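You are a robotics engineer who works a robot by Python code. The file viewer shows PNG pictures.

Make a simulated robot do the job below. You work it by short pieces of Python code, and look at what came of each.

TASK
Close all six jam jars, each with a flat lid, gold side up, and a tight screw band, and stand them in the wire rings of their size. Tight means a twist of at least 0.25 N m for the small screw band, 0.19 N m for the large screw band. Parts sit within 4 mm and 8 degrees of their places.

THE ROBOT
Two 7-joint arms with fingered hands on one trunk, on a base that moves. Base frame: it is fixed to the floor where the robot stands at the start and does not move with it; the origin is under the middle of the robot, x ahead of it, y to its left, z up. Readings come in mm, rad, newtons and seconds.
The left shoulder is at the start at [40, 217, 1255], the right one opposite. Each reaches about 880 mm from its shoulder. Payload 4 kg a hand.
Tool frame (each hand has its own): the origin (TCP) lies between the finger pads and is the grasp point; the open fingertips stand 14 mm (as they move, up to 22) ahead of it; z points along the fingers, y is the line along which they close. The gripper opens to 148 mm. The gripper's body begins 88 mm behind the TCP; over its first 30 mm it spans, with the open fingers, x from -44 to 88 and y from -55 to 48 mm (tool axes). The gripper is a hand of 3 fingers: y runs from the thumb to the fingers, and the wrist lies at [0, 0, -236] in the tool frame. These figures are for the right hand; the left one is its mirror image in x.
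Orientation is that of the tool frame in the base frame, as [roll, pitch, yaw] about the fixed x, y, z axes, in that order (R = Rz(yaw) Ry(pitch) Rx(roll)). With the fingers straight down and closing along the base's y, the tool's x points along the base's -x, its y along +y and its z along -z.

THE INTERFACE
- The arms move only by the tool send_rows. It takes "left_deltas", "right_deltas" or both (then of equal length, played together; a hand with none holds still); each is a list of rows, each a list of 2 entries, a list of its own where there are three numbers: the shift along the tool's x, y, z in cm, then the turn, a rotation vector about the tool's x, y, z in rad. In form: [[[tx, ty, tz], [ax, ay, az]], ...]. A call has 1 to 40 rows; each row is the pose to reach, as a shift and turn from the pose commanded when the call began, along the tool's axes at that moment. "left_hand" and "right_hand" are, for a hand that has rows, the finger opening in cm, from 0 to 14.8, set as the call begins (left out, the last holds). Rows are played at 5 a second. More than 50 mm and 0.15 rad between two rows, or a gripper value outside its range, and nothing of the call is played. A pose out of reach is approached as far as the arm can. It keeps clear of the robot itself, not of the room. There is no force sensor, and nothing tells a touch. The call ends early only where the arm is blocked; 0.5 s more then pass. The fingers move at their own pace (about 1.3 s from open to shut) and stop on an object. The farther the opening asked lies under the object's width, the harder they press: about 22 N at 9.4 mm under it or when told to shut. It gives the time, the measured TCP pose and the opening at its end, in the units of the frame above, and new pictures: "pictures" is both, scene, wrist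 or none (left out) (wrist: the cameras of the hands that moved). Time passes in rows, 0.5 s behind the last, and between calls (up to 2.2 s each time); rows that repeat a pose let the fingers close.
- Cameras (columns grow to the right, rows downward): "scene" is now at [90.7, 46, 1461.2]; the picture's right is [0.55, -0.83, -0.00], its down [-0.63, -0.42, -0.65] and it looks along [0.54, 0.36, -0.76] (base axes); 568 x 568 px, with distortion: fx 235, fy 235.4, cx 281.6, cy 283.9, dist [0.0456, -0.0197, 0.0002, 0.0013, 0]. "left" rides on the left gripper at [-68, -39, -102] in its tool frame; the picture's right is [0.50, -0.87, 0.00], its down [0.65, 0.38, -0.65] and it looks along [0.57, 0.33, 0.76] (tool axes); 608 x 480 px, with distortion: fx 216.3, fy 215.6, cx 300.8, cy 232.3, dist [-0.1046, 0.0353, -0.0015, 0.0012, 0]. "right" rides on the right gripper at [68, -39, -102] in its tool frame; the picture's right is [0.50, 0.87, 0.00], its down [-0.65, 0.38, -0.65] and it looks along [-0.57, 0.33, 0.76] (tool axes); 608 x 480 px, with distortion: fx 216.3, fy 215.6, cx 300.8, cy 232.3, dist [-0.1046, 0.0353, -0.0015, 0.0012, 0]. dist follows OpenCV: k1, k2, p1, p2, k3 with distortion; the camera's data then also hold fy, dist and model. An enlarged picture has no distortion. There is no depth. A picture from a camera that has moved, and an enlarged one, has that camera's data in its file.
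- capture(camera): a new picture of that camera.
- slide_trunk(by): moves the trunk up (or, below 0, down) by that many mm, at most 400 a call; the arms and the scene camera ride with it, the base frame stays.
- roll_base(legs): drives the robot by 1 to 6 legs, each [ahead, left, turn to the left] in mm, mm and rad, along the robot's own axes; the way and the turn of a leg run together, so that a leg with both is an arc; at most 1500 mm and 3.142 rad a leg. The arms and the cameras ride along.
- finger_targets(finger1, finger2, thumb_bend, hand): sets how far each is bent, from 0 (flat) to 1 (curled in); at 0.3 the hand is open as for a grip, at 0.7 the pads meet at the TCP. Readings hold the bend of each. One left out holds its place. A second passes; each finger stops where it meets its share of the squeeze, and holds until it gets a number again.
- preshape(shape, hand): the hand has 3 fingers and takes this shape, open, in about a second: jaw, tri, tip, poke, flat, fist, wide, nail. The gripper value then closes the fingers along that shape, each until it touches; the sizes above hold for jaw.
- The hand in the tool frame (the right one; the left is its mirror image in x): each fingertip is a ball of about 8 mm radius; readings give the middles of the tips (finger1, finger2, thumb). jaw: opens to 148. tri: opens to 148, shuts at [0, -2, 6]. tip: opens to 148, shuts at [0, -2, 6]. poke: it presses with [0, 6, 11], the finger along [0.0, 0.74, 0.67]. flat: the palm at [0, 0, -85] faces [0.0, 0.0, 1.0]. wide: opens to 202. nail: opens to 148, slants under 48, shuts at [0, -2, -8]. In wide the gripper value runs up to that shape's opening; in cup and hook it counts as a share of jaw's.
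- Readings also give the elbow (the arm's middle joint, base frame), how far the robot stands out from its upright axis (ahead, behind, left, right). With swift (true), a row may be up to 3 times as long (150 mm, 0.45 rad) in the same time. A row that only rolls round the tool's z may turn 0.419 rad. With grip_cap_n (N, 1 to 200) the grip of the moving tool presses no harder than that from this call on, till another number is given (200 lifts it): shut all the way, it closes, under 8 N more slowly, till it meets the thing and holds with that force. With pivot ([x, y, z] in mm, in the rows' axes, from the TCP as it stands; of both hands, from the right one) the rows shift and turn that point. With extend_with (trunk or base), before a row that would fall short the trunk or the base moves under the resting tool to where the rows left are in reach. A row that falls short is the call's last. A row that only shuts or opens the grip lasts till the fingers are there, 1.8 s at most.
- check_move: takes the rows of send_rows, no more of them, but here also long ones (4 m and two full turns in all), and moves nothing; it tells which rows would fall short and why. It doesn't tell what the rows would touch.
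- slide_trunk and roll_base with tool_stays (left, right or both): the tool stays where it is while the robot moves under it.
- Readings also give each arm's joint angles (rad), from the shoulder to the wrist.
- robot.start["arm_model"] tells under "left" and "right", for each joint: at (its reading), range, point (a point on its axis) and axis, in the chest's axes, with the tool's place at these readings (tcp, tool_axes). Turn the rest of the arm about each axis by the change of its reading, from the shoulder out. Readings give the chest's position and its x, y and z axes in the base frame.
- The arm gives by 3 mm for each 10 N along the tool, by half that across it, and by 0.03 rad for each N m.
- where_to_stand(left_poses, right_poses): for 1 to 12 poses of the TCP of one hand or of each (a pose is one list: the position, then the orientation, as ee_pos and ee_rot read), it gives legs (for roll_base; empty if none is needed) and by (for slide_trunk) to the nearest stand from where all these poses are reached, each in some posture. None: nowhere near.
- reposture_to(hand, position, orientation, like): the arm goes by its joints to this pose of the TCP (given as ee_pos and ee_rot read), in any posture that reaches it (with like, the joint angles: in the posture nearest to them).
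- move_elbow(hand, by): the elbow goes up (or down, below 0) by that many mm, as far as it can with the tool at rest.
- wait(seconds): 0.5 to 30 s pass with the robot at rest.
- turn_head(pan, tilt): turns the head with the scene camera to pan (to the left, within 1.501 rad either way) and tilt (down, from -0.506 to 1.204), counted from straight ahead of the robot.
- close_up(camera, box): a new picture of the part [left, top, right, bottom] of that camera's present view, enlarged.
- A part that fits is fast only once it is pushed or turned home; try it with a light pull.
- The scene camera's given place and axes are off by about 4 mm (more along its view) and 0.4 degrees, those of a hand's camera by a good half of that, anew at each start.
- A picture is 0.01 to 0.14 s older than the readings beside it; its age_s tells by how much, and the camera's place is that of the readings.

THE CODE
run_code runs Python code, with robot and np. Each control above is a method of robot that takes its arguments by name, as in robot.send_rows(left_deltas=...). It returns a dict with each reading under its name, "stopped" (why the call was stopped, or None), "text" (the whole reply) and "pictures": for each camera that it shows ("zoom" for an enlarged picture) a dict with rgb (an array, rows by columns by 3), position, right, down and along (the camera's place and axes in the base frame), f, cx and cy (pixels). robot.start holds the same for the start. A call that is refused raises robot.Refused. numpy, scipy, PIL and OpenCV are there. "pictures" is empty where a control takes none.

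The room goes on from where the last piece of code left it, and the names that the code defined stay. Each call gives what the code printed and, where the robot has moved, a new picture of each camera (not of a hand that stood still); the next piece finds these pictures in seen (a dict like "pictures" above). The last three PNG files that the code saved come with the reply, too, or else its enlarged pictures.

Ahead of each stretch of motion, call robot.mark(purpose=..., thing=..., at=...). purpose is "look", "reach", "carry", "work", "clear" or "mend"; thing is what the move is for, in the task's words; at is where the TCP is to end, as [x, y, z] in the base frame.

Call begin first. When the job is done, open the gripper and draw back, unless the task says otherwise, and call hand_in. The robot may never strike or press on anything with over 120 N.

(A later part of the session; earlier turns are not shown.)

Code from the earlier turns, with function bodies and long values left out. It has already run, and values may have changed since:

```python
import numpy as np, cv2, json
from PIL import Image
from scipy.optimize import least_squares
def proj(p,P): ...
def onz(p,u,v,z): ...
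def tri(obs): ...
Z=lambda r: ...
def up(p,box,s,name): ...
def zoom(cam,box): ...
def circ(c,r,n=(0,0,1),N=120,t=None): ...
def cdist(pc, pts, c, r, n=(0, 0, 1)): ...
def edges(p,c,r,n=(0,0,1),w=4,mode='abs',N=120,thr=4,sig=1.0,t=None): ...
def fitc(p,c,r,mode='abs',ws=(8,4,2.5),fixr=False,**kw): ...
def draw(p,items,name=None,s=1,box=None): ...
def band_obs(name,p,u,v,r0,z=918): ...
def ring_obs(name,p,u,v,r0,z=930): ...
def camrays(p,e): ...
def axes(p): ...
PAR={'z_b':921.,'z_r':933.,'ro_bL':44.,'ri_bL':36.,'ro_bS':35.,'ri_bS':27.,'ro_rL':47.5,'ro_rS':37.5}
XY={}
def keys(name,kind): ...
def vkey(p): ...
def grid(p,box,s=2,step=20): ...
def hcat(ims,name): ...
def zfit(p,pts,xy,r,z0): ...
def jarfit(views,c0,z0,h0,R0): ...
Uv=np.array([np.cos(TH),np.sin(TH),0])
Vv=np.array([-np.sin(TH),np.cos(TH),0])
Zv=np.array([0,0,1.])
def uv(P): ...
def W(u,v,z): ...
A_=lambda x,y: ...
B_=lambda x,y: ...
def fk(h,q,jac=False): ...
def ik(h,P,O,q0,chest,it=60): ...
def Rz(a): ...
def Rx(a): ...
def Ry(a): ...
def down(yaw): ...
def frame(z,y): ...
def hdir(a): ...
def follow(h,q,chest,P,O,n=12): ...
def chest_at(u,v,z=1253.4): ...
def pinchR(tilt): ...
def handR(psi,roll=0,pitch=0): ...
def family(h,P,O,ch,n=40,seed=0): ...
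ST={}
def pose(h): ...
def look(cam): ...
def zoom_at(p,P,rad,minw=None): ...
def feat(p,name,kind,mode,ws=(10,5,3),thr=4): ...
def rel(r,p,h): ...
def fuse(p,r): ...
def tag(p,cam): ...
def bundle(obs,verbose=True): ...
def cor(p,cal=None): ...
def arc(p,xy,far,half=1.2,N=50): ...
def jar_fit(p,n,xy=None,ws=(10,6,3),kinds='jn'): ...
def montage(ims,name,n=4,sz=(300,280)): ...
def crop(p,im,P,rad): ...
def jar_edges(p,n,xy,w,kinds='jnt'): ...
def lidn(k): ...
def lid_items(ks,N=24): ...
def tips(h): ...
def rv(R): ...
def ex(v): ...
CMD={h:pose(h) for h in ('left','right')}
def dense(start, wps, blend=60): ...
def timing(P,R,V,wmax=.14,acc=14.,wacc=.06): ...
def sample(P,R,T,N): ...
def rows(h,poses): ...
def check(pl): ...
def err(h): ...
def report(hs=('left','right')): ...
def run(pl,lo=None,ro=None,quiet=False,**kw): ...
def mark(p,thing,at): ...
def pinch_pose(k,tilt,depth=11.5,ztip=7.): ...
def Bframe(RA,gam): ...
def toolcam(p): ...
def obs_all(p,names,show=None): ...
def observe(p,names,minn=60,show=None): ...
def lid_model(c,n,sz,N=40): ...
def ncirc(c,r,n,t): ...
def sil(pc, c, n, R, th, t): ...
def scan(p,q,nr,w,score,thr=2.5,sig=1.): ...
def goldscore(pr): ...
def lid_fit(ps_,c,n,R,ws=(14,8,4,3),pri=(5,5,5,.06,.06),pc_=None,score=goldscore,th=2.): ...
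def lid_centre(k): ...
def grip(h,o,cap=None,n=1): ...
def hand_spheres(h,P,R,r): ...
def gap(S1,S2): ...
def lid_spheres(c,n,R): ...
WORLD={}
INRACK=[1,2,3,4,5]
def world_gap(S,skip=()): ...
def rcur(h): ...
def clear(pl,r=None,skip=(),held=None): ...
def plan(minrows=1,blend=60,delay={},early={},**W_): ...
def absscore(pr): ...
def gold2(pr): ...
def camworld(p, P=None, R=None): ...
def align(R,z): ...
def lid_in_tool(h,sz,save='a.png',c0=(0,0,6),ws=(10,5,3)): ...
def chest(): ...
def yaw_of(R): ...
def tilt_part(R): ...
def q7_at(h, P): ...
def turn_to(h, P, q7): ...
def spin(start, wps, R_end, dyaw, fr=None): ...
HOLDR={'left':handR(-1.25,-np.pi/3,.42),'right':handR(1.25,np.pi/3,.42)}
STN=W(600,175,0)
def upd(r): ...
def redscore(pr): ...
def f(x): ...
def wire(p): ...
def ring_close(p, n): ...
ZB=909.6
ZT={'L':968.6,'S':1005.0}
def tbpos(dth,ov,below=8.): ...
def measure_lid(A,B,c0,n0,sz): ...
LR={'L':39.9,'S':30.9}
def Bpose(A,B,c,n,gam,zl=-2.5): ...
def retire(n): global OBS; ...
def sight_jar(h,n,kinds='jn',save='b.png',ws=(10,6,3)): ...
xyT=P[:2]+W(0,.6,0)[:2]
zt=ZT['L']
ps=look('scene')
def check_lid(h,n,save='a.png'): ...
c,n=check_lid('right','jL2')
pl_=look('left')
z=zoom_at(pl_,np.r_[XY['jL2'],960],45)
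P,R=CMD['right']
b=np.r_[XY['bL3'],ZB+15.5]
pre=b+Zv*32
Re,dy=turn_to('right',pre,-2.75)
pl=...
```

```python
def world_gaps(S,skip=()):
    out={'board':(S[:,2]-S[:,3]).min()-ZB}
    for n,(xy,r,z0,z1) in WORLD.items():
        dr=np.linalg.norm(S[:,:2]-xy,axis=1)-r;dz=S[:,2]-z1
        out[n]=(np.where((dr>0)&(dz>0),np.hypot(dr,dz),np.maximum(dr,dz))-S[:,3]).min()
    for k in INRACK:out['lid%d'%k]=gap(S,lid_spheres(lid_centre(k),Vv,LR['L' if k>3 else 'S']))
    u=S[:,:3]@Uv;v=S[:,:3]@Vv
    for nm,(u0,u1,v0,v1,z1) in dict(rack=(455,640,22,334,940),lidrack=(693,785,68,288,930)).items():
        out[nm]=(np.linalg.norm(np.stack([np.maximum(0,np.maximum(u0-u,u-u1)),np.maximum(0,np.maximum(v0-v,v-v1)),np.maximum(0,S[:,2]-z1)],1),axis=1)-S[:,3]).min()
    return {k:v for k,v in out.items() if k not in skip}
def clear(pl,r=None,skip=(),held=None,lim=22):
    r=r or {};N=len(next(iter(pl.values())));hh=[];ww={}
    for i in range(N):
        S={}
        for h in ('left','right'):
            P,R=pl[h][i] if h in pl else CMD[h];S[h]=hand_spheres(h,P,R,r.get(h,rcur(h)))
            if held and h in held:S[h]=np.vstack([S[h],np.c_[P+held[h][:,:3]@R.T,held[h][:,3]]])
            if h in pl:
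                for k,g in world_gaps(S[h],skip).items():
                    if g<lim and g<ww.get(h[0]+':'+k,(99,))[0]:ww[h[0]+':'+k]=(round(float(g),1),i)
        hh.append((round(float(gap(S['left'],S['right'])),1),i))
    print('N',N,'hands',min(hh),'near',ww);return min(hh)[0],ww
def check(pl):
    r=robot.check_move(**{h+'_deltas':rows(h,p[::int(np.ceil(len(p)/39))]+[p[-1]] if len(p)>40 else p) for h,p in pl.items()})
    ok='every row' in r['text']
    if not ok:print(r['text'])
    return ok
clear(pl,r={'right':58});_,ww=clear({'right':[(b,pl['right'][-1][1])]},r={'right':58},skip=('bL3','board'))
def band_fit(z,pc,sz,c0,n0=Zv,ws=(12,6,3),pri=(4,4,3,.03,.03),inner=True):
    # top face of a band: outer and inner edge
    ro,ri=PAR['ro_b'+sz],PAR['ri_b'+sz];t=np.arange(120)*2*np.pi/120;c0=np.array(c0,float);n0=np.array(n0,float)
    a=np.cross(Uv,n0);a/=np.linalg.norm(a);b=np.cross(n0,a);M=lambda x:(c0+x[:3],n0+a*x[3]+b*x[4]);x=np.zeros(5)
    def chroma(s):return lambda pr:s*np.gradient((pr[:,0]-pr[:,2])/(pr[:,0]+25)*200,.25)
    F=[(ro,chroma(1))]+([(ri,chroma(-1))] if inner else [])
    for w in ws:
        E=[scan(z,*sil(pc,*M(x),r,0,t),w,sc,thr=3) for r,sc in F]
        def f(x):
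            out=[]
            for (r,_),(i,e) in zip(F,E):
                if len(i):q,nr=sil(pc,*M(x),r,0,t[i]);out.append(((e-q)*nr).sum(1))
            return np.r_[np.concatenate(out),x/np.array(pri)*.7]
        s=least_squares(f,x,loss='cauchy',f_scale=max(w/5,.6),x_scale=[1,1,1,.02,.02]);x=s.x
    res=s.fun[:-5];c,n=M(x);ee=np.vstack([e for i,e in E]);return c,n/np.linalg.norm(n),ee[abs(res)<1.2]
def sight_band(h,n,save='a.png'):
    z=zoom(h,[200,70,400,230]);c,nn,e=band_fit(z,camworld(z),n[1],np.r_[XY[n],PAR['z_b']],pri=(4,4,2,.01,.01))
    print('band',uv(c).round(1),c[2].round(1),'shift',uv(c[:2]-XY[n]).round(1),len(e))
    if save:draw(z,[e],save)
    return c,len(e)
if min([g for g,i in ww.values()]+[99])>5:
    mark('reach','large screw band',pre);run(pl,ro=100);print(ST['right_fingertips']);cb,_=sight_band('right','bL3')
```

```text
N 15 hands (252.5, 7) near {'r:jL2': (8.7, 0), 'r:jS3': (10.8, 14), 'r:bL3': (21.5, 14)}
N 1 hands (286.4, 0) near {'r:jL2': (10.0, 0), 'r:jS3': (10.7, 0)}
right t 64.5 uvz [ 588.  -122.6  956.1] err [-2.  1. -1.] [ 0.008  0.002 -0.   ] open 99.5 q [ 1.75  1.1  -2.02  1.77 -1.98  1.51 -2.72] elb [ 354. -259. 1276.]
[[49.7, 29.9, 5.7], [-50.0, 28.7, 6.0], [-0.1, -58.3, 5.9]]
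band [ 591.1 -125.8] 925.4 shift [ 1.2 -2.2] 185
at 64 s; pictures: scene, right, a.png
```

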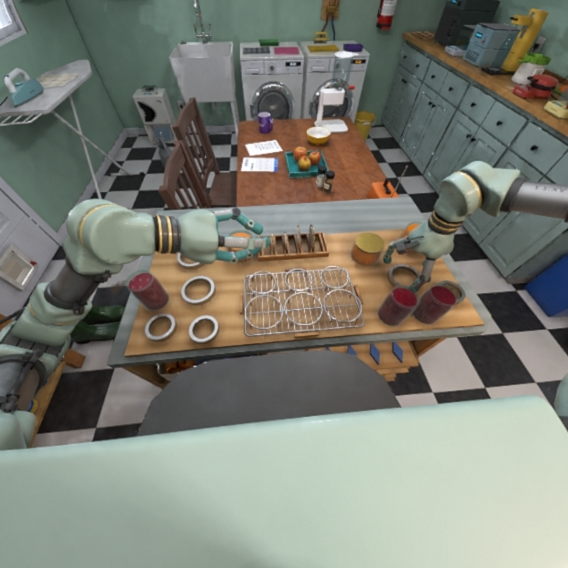

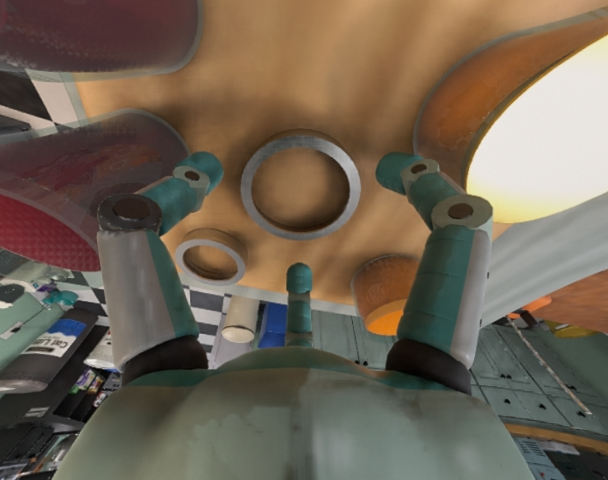

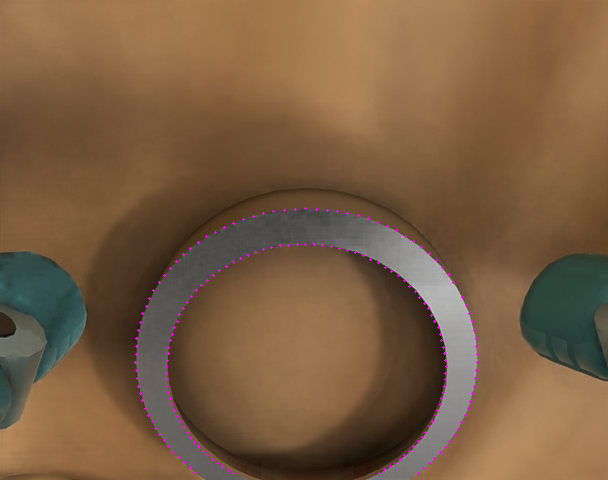

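```python
P,R=CMD['right'];tgt=cb+Zv*.5
mark('reach','large screw band',tgt);run(plan(right=[(tgt,R,14)]))
grip('right',0,12)
def band_in_tool(h,sz,save='a.png',c0=(0,0,.5),ws=(12,6,3)):
    P,R=CMD[h];z=zoom(h,[205,125,395,290]);c,n,e=band_fit(z,camworld(z),sz,P+R@c0,-R[:,2],ws=ws,pri=(3,3,3,.05,.05))
    print('band in tool',(R.T@(c-P)).round(1),(R.T@n).round(3),len(e))
    if save:draw(z,[e],save)
    return R.T@(c-P),R.T@n
cbt,nbt=band_in_tool('right','L')
```

```text
right t 65.7 uvz [ 591.2 -125.9  925.5] err [ 0.1 -0.1 -0.4] [ 0.006  0.003 -0.001] open 99.5 q [ 1.67  1.09 -2.02  1.74 -1.99  1.43 -2.69] elb [ 360. -259. 1264.]
right t 67.2 open 81.4 [[42.9, 24.4, 6.4], [-41.3, 24.0, 5.7], [-0.3, -50.0, 5.9]] [0.48, 0.49, 0.47]
band in tool [ 0.2 -1.6  0.1] [ 0.003 -0.003 -1.   ] 199
at 67 s; pictures: scene, right, a.png
```

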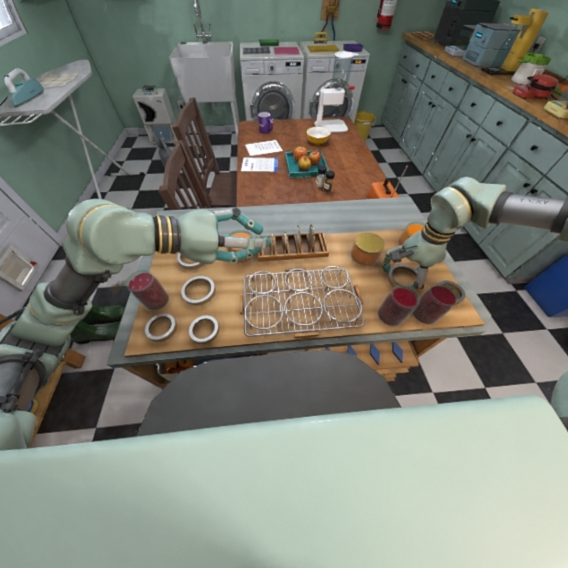

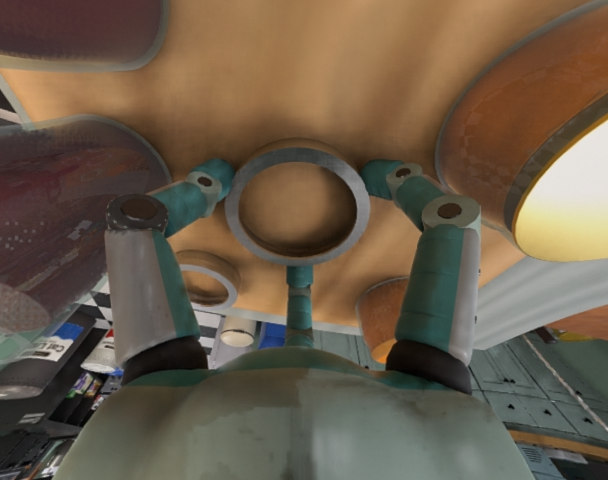

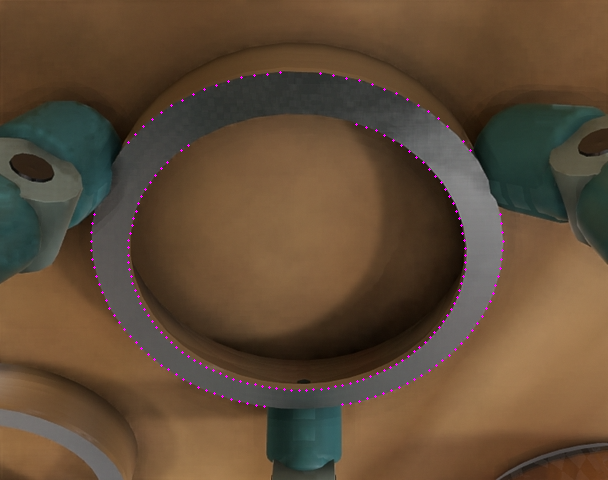

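```python
del WORLD['bL3']
P,R=CMD['right'];J=np.r_[XY['jL2'],ZT['L']]
Re,dy=turn_to('right',J,-2.85);print(dy);Rj=Rz(dy)@Re
above=J+Zv*(2+15.3+16)-Rj@[cbt[0],cbt[1],0]
def band_spheres(sz,z0=0.):
    r=PAR['ro_b'+sz];return np.vstack([np.c_[circ([0,0,z0+z],r-3,N=30),np.full(30,3.)] for z in (3,12.3)])
pl=plan(right=spin(CMD['right'],[(P*[1,1,0]+Zv*1012,30),(above+Zv*22,30),(above,15)],Re,dy),blend=25)
clear(pl,held={'right':band_spheres('L')})
def sight_lid(h,n,save='b.png'):
    sz=n[1];z=zoom(h,[205,85,395,250]);pc=camworld(z);c0=np.r_[XY[n],ZT[sz]+1]
    c,nn,r,e,sd=lid_fit([z],c0,Zv,LR[sz],ws=(14,8,4,3),score=gold2,pri=(3,3,.8,.005,.005),pc_=[pc])
    print('lid',uv(c).round(1),(c[2]-ZT[sz]).round(1),'shift',uv(c[:2]-XY[n]).round(1),len(e))
    if save:draw(z,[e,proj(pc,ncirc(c+Zv,r,Zv,np.arange(24)/24*6.283))],save,s=2)
    return c,len(e)
if check(pl):
    mark('carry','large screw band',above);run(pl);print(ST['right_fingertips'],ST['right_opening'])
    cbt,nbt=band_in_tool('right','L');cl,_=sight_lid('right','jL2')
    P,R=CMD['right'];print('band - lid',uv(P+R@cbt-cl).round(1))
    ps=look('scene');zs=zoom_at(ps,J+Zv*10,55)
    c1,_,e1=band_fit(zs,cor(zs),'L',P+R@cbt,R@nbt,pri=(3,3,.7,.005,.005));c2,_,_,e2,_=lid_fit([zs],cl,Zv,LR['L'],ws=(8,4,3),score=gold2,pri=(3,3,.5,.005,.005))
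    print('scene: band - lid',uv(c1-c2).round(1),c1[2].round(1),c2[2].round(1),len(e1),len(e2));draw(zs,[e1,e2],'c.png')
```

```text
0.11372680779874855
N 11 hands (212.8, 9) near {'r:board': (6.8, 0), 'r:jL2': (12.6, 0), 'r:jS3': (11.4, 1)}
right t 69.8 uvz [ 686.2  -39.  1002.4] err [-1.4  1.3  0.5] [ 0.004 -0.001 -0.002] open 81.4 q [ 1.78  0.76 -1.98  1.45 -1.86  1.58 -2.87] elb [ 445. -176. 1304.]
[[41.0, 24.2, 6.0], [-41.5, 24.4, 6.0], [-0.3, -50.0, 5.9]] 81.4
band in tool [-0.  -1.6  0.2] [ 0.004 -0.004 -1.   ] 181
lid [686.9 -41.1] 0.0 shift [ 0.8 -1.2] 71
band - lid [-0.8  0.9]
scene: band - lid [-13.6   6.9] 1014.4 968.6 114 83
at 70 s; pictures: scene, right, a.png, b.png, c.png
```

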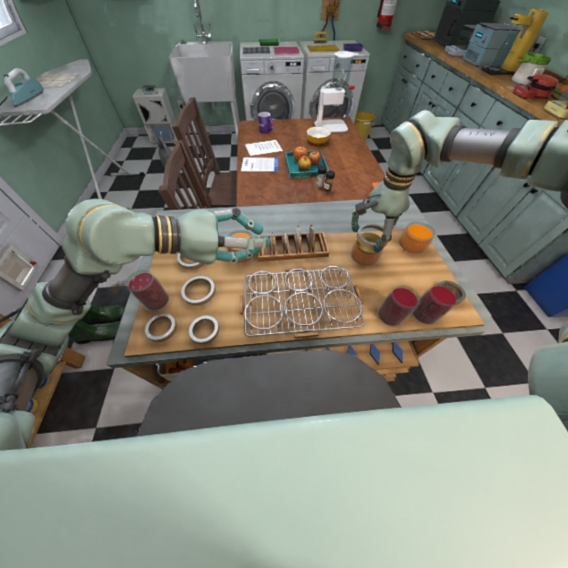

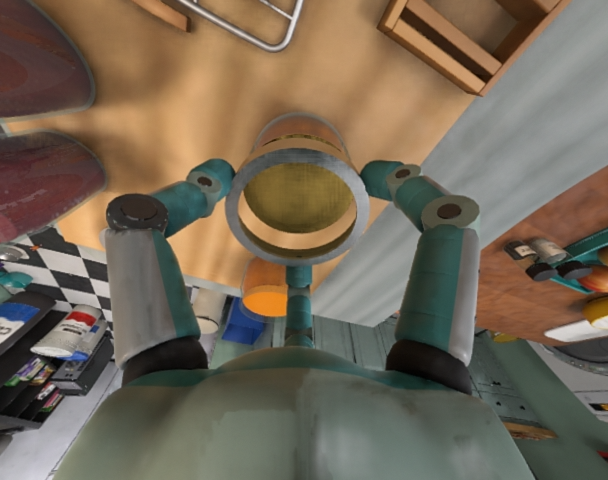

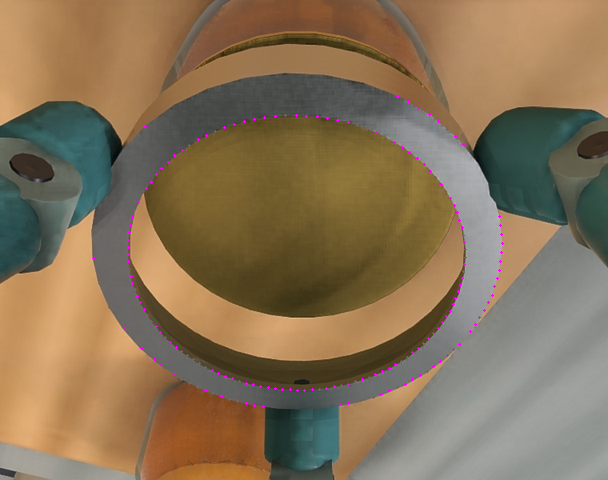

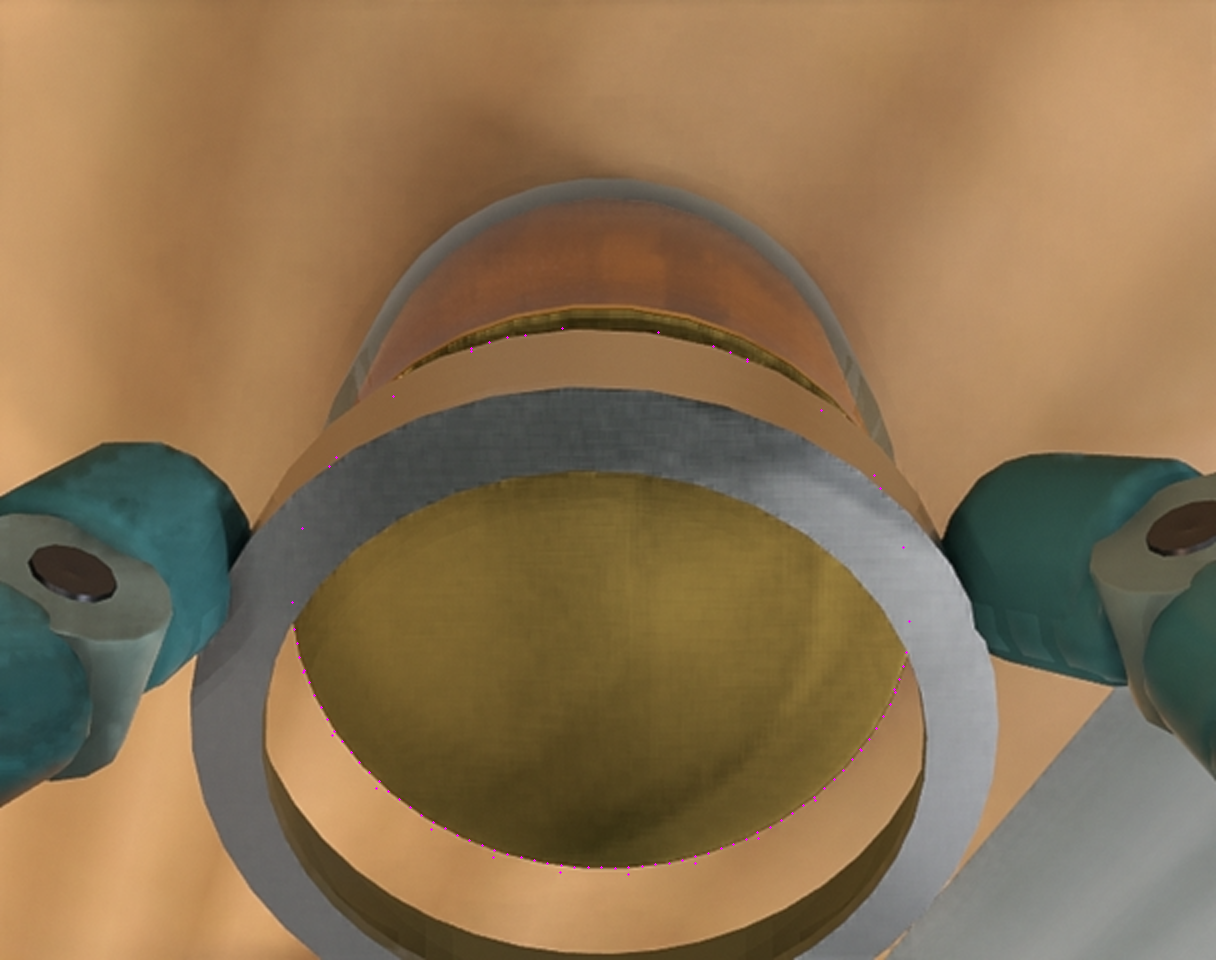

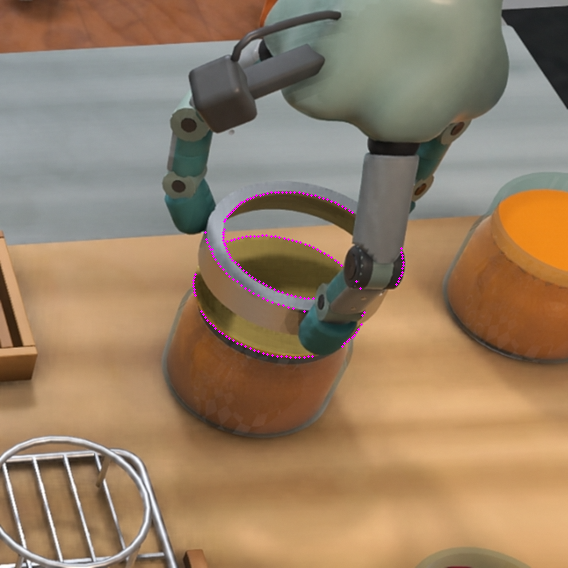

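```python
P,R=CMD['right'];xyT=P[:2]+W(.6,-.7,0)[:2];zt=ZT['L']
mark('carry','large screw band',np.r_[xyT,zt+7])
run(plan(right=[(np.r_[xyT,zt+20],R,8),(np.r_[xyT,zt+8],R,4)],blend=2));print(ST['right_fingertips'],ST['right_opening'])
cbt,nbt=band_in_tool('right','L')
pl_=look('left');z=zoom_at(pl_,np.r_[XY['jL2'],960],45);Image.fromarray(z['rgb']).resize((1216,960),Image.LANCZOS).save('b.png')
```

```text
right t 71.3 uvz [686.6 -40.  977.7] err [-1.6  1.   1.1] [ 0.004 -0.002 -0.002] open 81.3 q [ 1.73  0.76 -1.98  1.44 -1.86  1.53 -2.85] elb [ 448. -179. 1290.]
[[41.0, 24.2, 6.0], [-41.5, 24.4, 6.0], [-0.3, -50.0, 5.9]] 81.3
band in tool [-0.3 -1.3  0.4] [ 0.003 -0.    -1.   ] 208
at 71 s; pictures: scene, right, a.png, b.png
```

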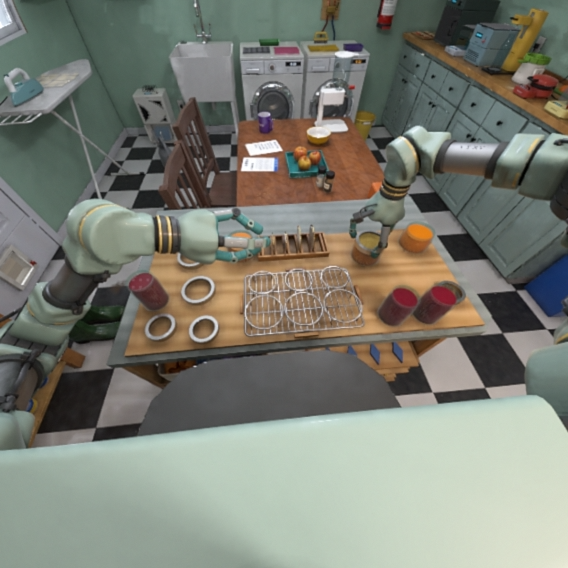

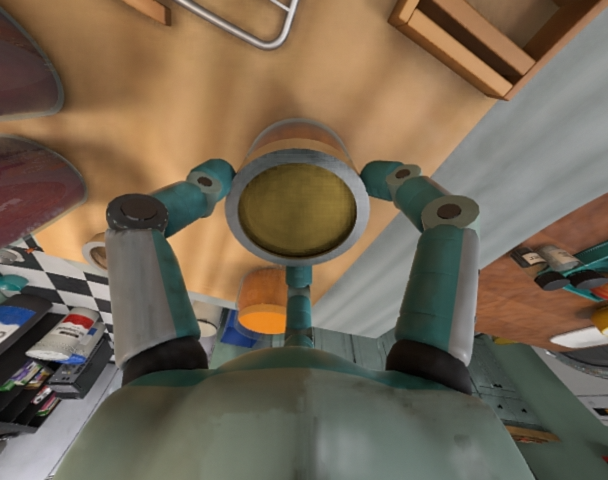

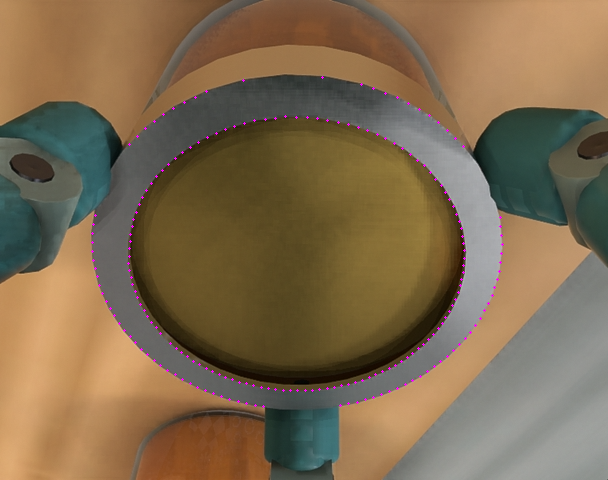

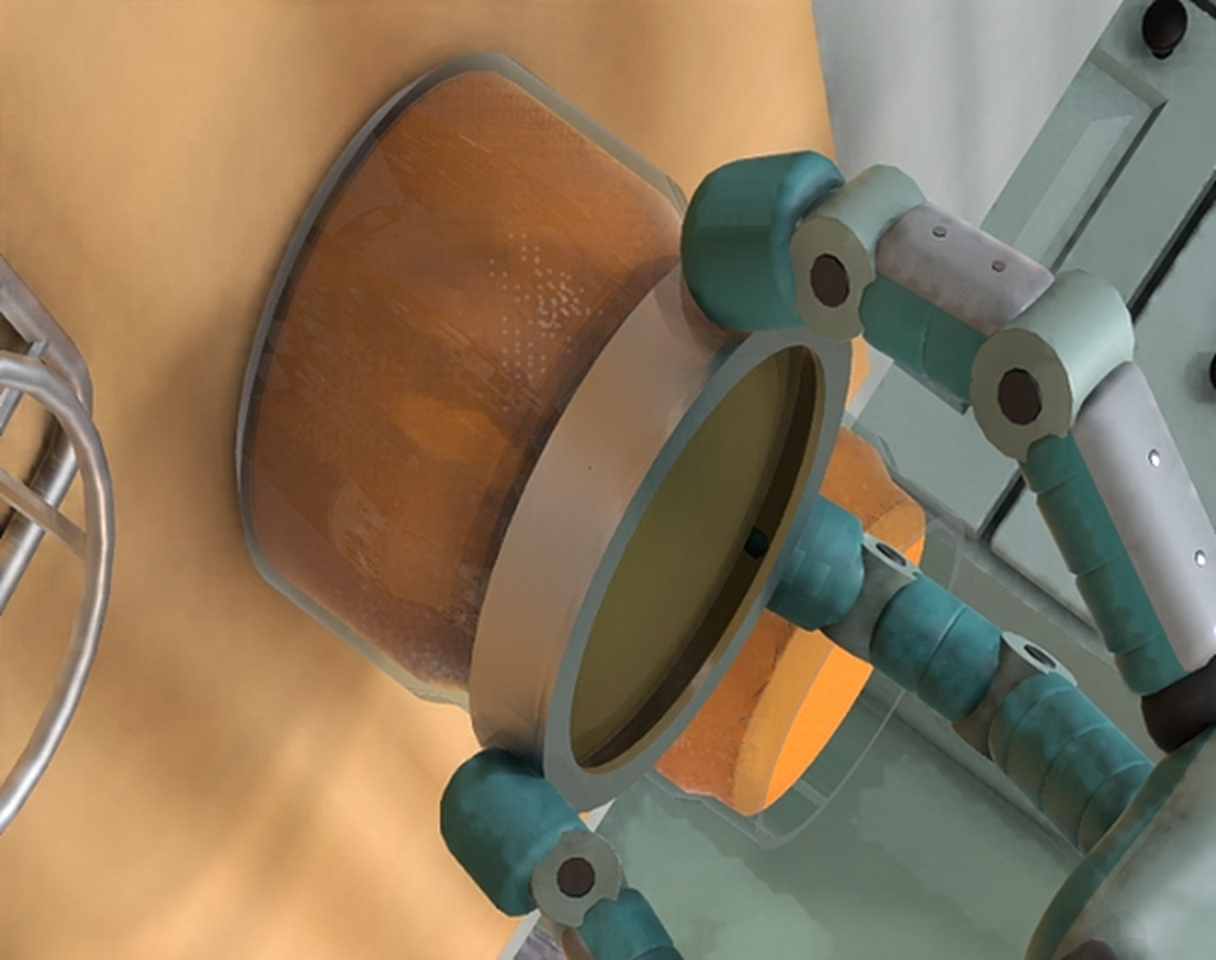

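```python
run(plan(right=[(np.r_[xyT,zt+3.5],R,2)]));print(ST['right_fingertips'],ST['right_opening'])
cbt,nbt=band_in_tool('right','L')
def band_by(cam,sz,xy,z0,save=None,rad=50):
    p=look(cam);z=zoom_at(p,np.r_[xy,z0-12],rad);pc=cor(z) if cam=='scene' else camworld(z)
    return z,pc
def side_band(z,pc,sz,xy,z0,ws=(8,4,3),pri=(.05,.05,5,.03,.03)):
    ro,ri=PAR['ro_b'+sz],PAR['ri_b'+sz];t=np.arange(120)*2*np.pi/120;x=np.zeros(3)
    M=lambda x:(np.r_[xy,z0+x[0]],Zv+Uv*x[1]+Vv*x[2])
    for w in ws:
        E=[scan(z,*sil(pc,*M(x),r,0,t),w,absscore,thr=3) for r in (ro,ri)]
        def f(x):
            out=[]
            for r,(i,e) in zip((ro,ri),E):q,nr=sil(pc,*M(x),r,0,t[i]);out.append(((e-q)*nr).sum(1))
            return np.r_[np.concatenate(out),x[1:]/.02]
        s=least_squares(f,x,loss='cauchy',f_scale=max(w/5,.6),x_scale=[1,.02,.02]);x=s.x
    ee=np.vstack([e for i,e in E]);return z0+x[0],x[1:],ee[abs(s.fun[:-2])<1.2]
zA,pcA=band_by('left','L',XY['jL2'],zt+5);Image.fromarray(zA['rgb']).resize((1216,960),Image.LANCZOS).save('b.png');zA0=zA
```

```text
right t 72.1 uvz [688.2 -40.7 976.2] err [-0.   0.3  4.1] [ 0.003 -0.005 -0.003] open 81.4 q [ 1.72  0.76 -1.97  1.44 -1.86  1.53 -2.85] elb [ 448. -177. 1289.]
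[[41.0, 24.2, 6.0], [-41.5, 24.4, 6.0], [-0.3, -50.0, 5.9]] 81.4
band in tool [-0.3 -1.2 -0.2] [ 0.003  0.001 -1.   ] 209
at 72 s; pictures: scene, a.png, b.png
```

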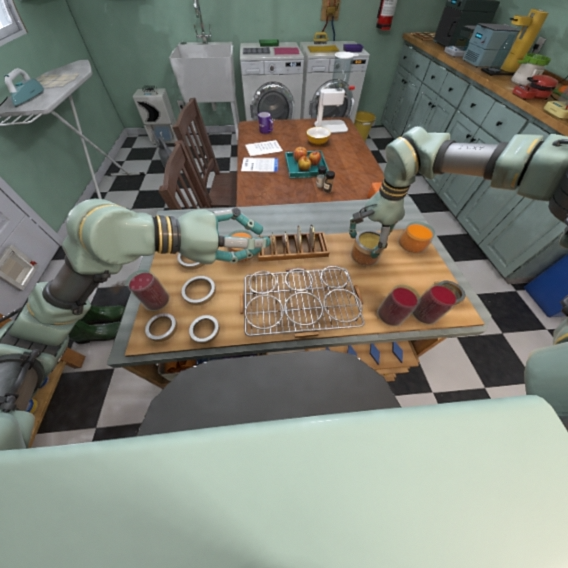

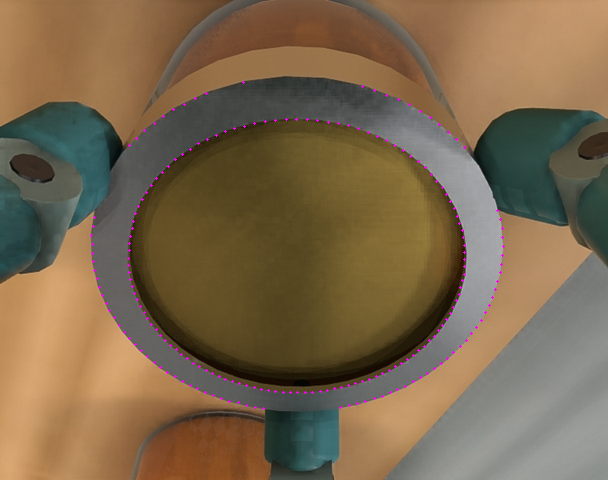

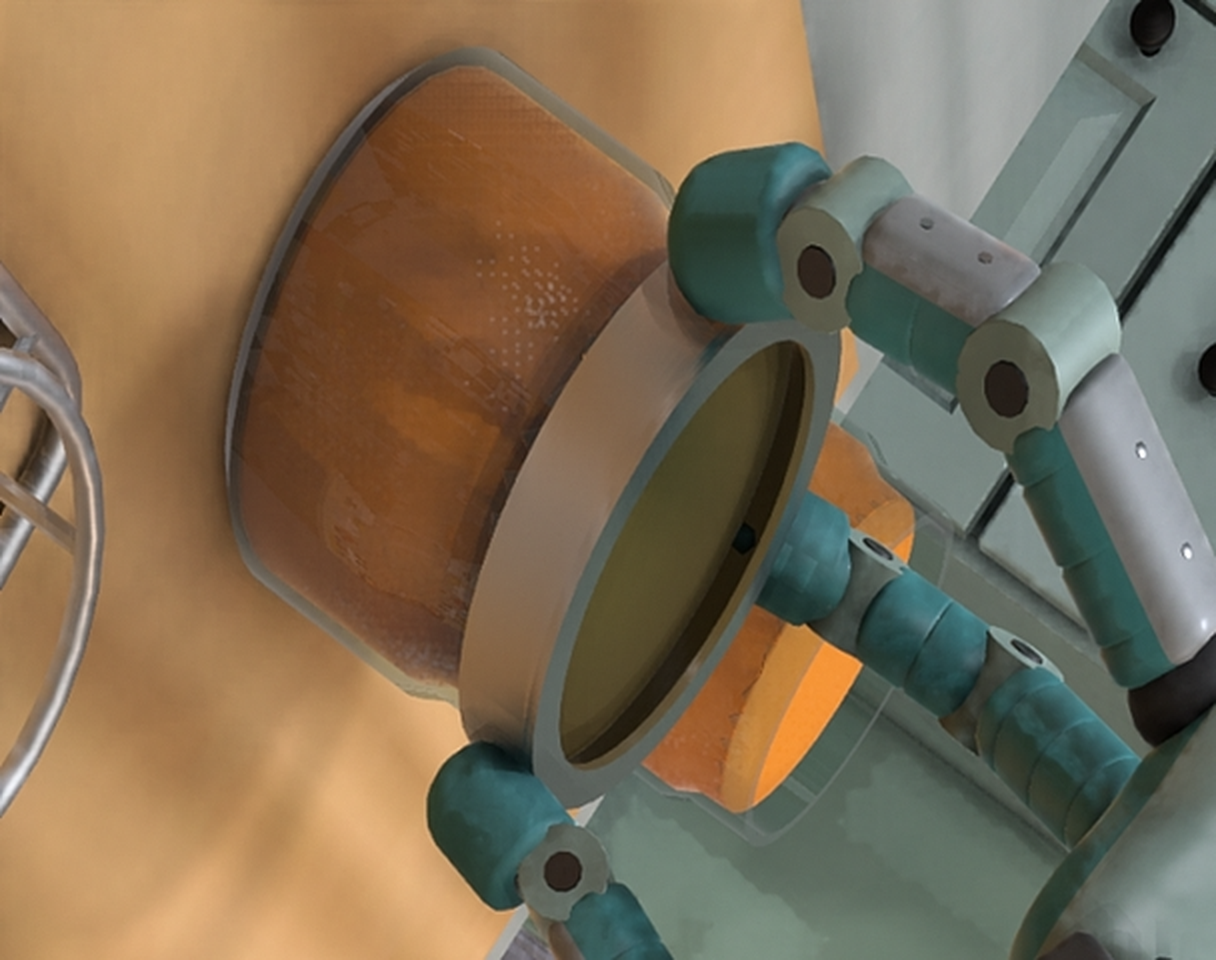

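```python
def screw_rows(h,ang,dz,piv,step=.28):
    P,R=CMD[h];c=P+R@piv;N=max(3,int(np.ceil(abs(ang)/step))+1)
    v=np.minimum(1,np.minimum(np.arange(1,N+1),np.arange(N,0,-1))/2);s=np.cumsum(v)/v.sum()
    return {h:[(c+Zv*dz*k-R@Rz(ang*k)@piv,R@Rz(ang*k)) for k in s]}
def run_roll(h,poses,**kw):
    # rows of a roll may pass pi: keep the turn vector continuous
    P0,R0=CMD[h];out=[];prev=0.
    for P,R in poses:
        Q=R0.T@R;a=np.arctan2(Q[1,0],Q[0,0]);a+=2*np.pi*np.round((prev-a)/(2*np.pi));prev=a
        out.append([(R0.T@(P-P0)/10).round(4).tolist(),[0.,0.,round(float(a),5)]])
    r=upd(robot.send_rows(**{h+'_deltas':out},**kw));CMD[h]=poses[-1]
    if r.get('stopped'):print(r['text']);raise RuntimeError('stopped')
    report([h]);return r
def band_height(h,A,n,z0,save='b.png'):
    cbt,nbt=band_in_tool(h,n[1]);ps=look('scene');zs=zoom_at(ps,np.r_[XY[n],z0-12],50)
    zA,pcA=band_by(A,n[1],XY[n],z0)
    print('band top by reading',(pose(h)[0][2]-cbt[2]-ZT[n[1]]).round(1))
    hcat([zA['rgb'],zs['rgb']],save);return cbt,zA,zs
piv=np.array([-.3,-1.3,0])
mark('work','large screw band',CMD['right'][0]-Zv*1.2)
try:run_roll('right',screw_rows('right',2.6,-1.2,piv)['right'])
except robot.Refused as e:
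    print('refused',e);run_roll('right',screw_rows('right',2.6,-1.2,piv,.14)['right'])
print(ST['right_fingertips'],ST['right_opening'])
cbt,zA1,zs1=band_height('right','left','jL2',zt+5)
Image.fromarray(zA1['rgb']).resize((1216,960),Image.LANCZOS).save('b.png')
```

```text
right t 74.8 uvz [684.5 -39.9 974.5] err [-1.3  2.1  3.6] [-0.001 -0.002  0.005] open 81.2 q [ 1.59  0.79 -1.74  1.45 -2.06  1.69 -0.3 ] elb [ 443. -182. 1255.]
[[41.2, 24.3, 4.3], [-41.5, 24.4, 6.0], [-0.3, -50.0, 5.9]] 81.2
band in tool [-0.3 -1.3 -0.9] [-0.    -0.001 -1.   ] 211
band top by reading 6.8
at 75 s; pictures: scene, right, a.png, b.png
```

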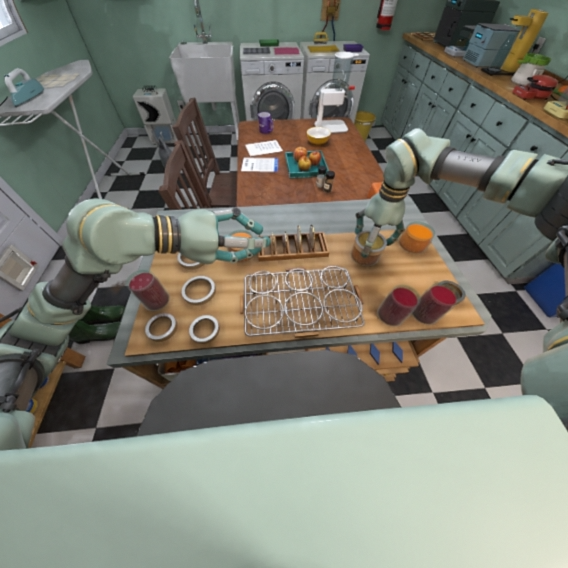

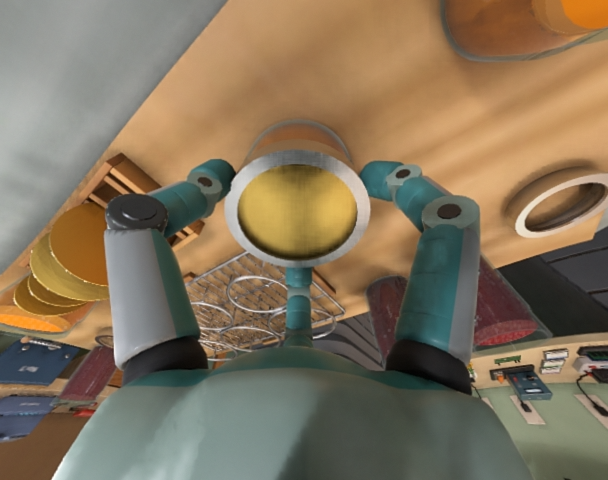

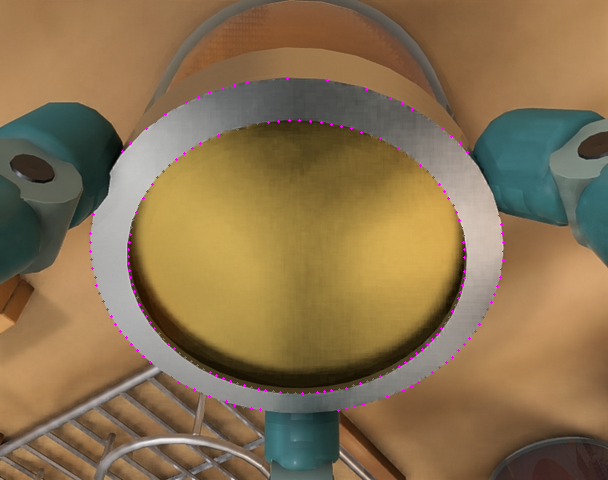

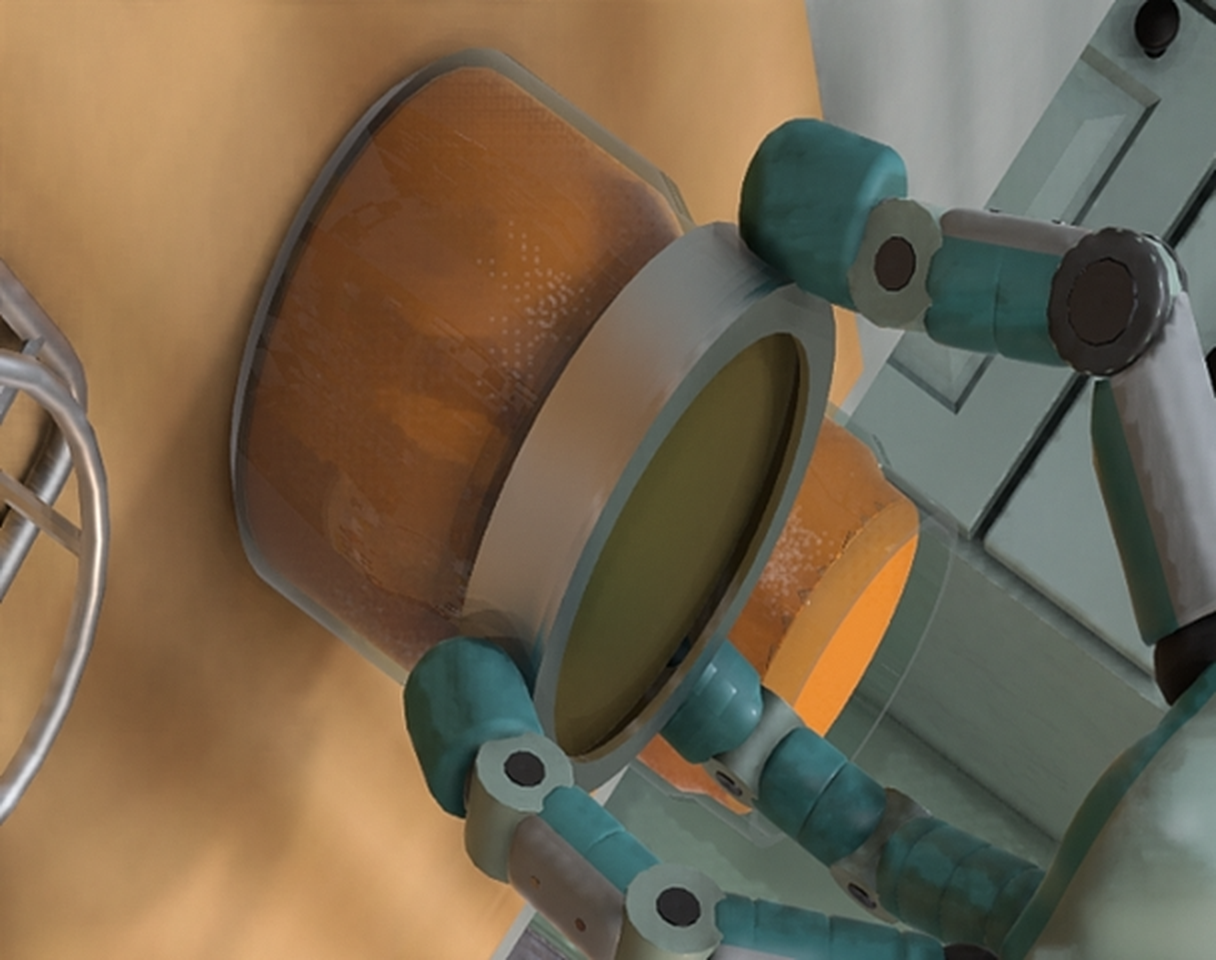

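```python
mark('work','large screw band',CMD['right'][0]-Zv*1.5)
run_roll('right',screw_rows('right',2.6,-1.5,piv)['right'])
print(ST['right_fingertips'],ST['right_opening'])
cbt,zA2,zs2=band_height('right','left','jL2',zt+5)
Image.fromarray(zA2['rgb']).resize((1216,960),Image.LANCZOS).save('b.png')
```

```text
right t 77.6 uvz [686.8 -39.  972.3] err [-0.5  1.   2.9] [ 0.002 -0.003 -0.001] open 81.2 q [ 1.38  0.78 -1.39  1.44 -2.35  1.94  2.17] elb [ 444. -181. 1206.]
[[41.2, 24.3, 4.3], [-41.5, 24.4, 6.0], [-0.3, -50.0, 5.9]] 81.2
band in tool [-0.3 -1.4 -0.8] [-0.007  0.009 -1.   ] 176
band top by reading 4.5
at 78 s; pictures: scene, right, a.png, b.png
```

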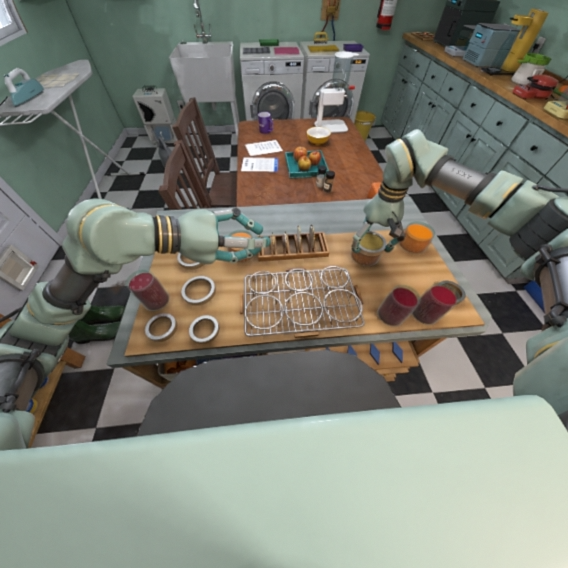

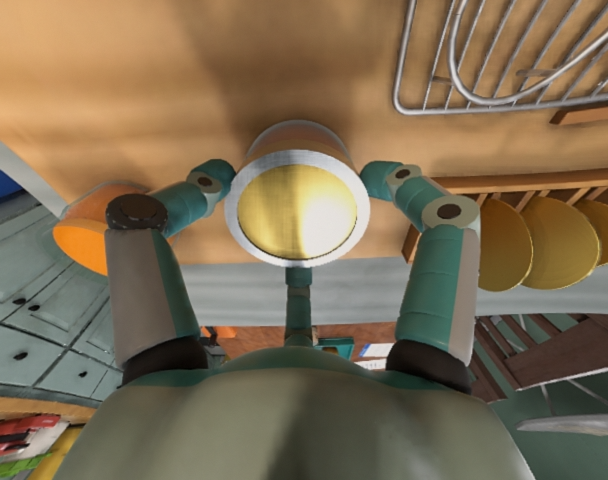

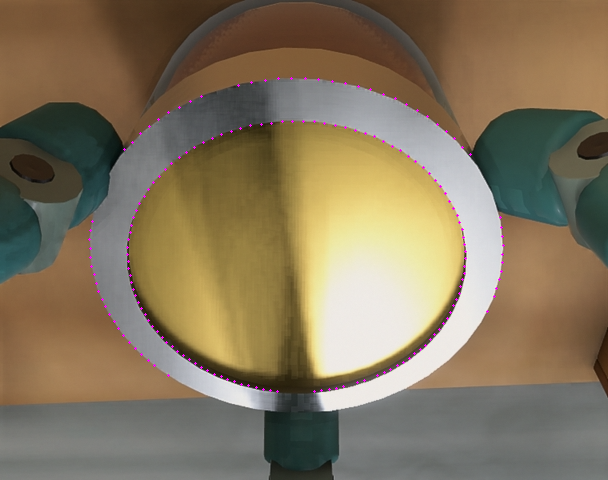

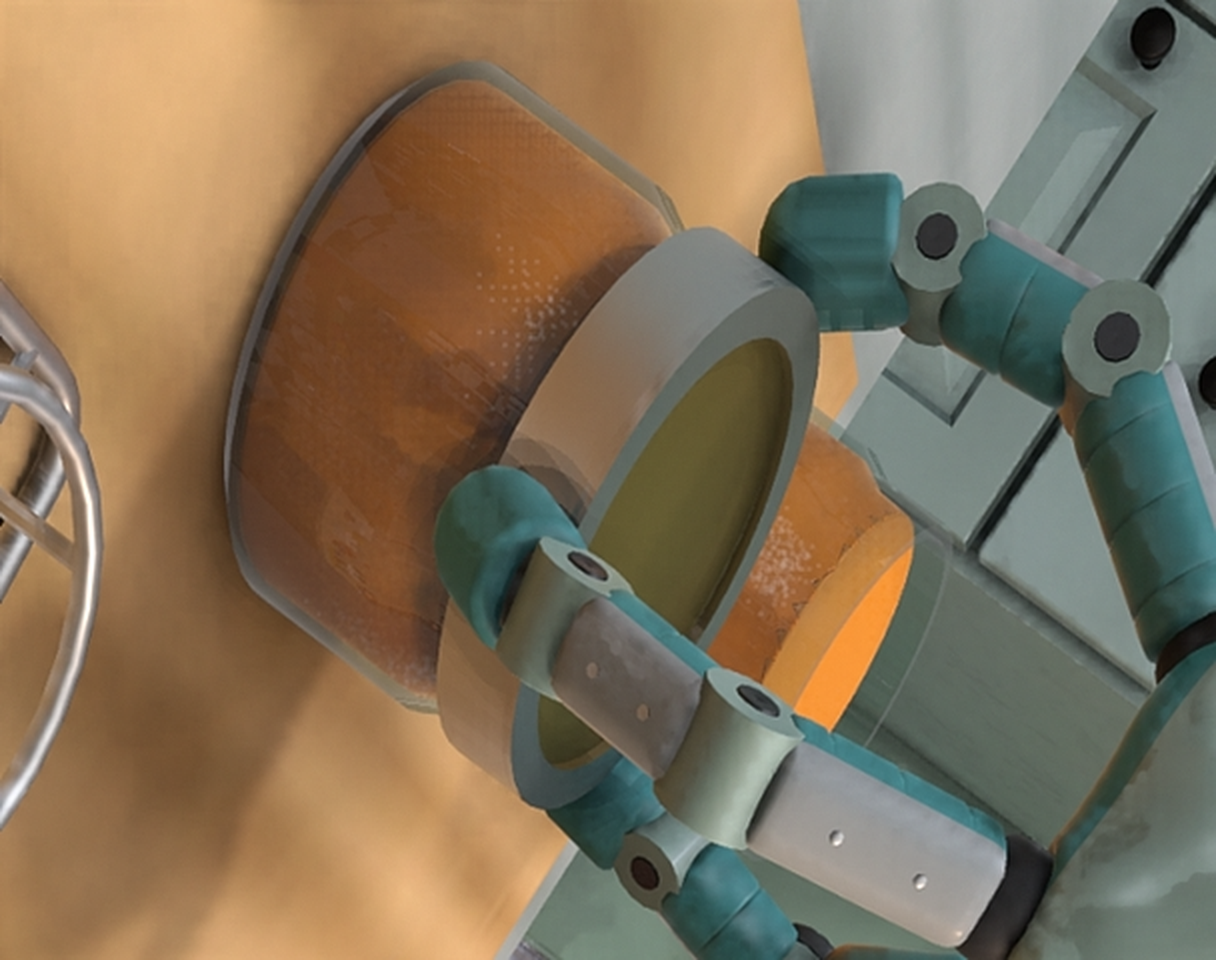

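```python
P,R=CMD['right'];mark('carry','low jam jar',P+Zv*16)
run(plan(right=[(P+Zv*16,R,5)]));print(ST['right_fingertips'],ST['right_opening'])
cbt,zA3,zs3=band_height('right','left','jL2',zt+15)
def hold_pose(A,xy,zpair,r,RH=None):
    R=HOLDR[A] if RH is None else RH;sg=1 if A=='right' else -1
    T=np.array([[sg*np.cos(a),np.sin(a),0] for a in np.radians([30,150,270])])*r+[0,0,6];i=np.argsort((T@R.T)[:,2])[1:]
    mid=T[i].mean(0);d=R[:,2]*[1,1,0];d/=np.linalg.norm(d)
    return np.r_[xy,zpair]+d*1.5-R@mid,R,i
zpair=1075.;zB=zpair-18+59+4.5-.8
PAh,RAh,ii=hold_pose('left',STN[:2],zpair,57);print(ii,uv(PAh),PAh[2])
SA=hand_spheres('left',PAh,RAh,57);PS=np.r_[STN[:2],zB]
for q7 in np.arange(-.5,2.9,.25):
    Re,dy=turn_to('right',PS,q7);print(round(q7,2),round(dy,2),round(gap(SA,hand_spheres('right',PS,Rz(dy)@Re,49)),1),end=' | ')
```

```text
right t 78.9 uvz [687.  -39.  983.7] err [-0.3  1.  -1.7] [ 0.002 -0.    -0.003] open 81.3 q [ 1.4   0.79 -1.39  1.45 -2.34  1.97  2.17] elb [ 441. -186. 1213.]
[[41.1, 23.8, 6.2], [-41.5, 24.4, 6.0], [-0.3, -50.0, 5.9]] 81.3
band in tool [-0.2 -1.3  0.2] [-0.003  0.01  -1.   ] 169
band top by reading 14.9
[1 2] [595.08106368 189.80388159] 1051.4235279194565
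-0.5 3.14 5.6 | -0.25 2.89 5.5 | 0.0 2.64 9.0 | 0.25 2.39 13.8 | 0.5 2.14 20.1 | 0.75 1.89 18.6 | 1.0 1.64 17.0 | 1.25 1.39 10.8 | 1.5 1.14 6.6 | 1.75 0.89 5.4 | 2.0 0.64 7.2 | 2.25 0.39 11.4 | 2.5 0.14 17.9 | 2.75 -0.11 18.4 |
at 79 s; pictures: scene, right, a.png, b.png
```

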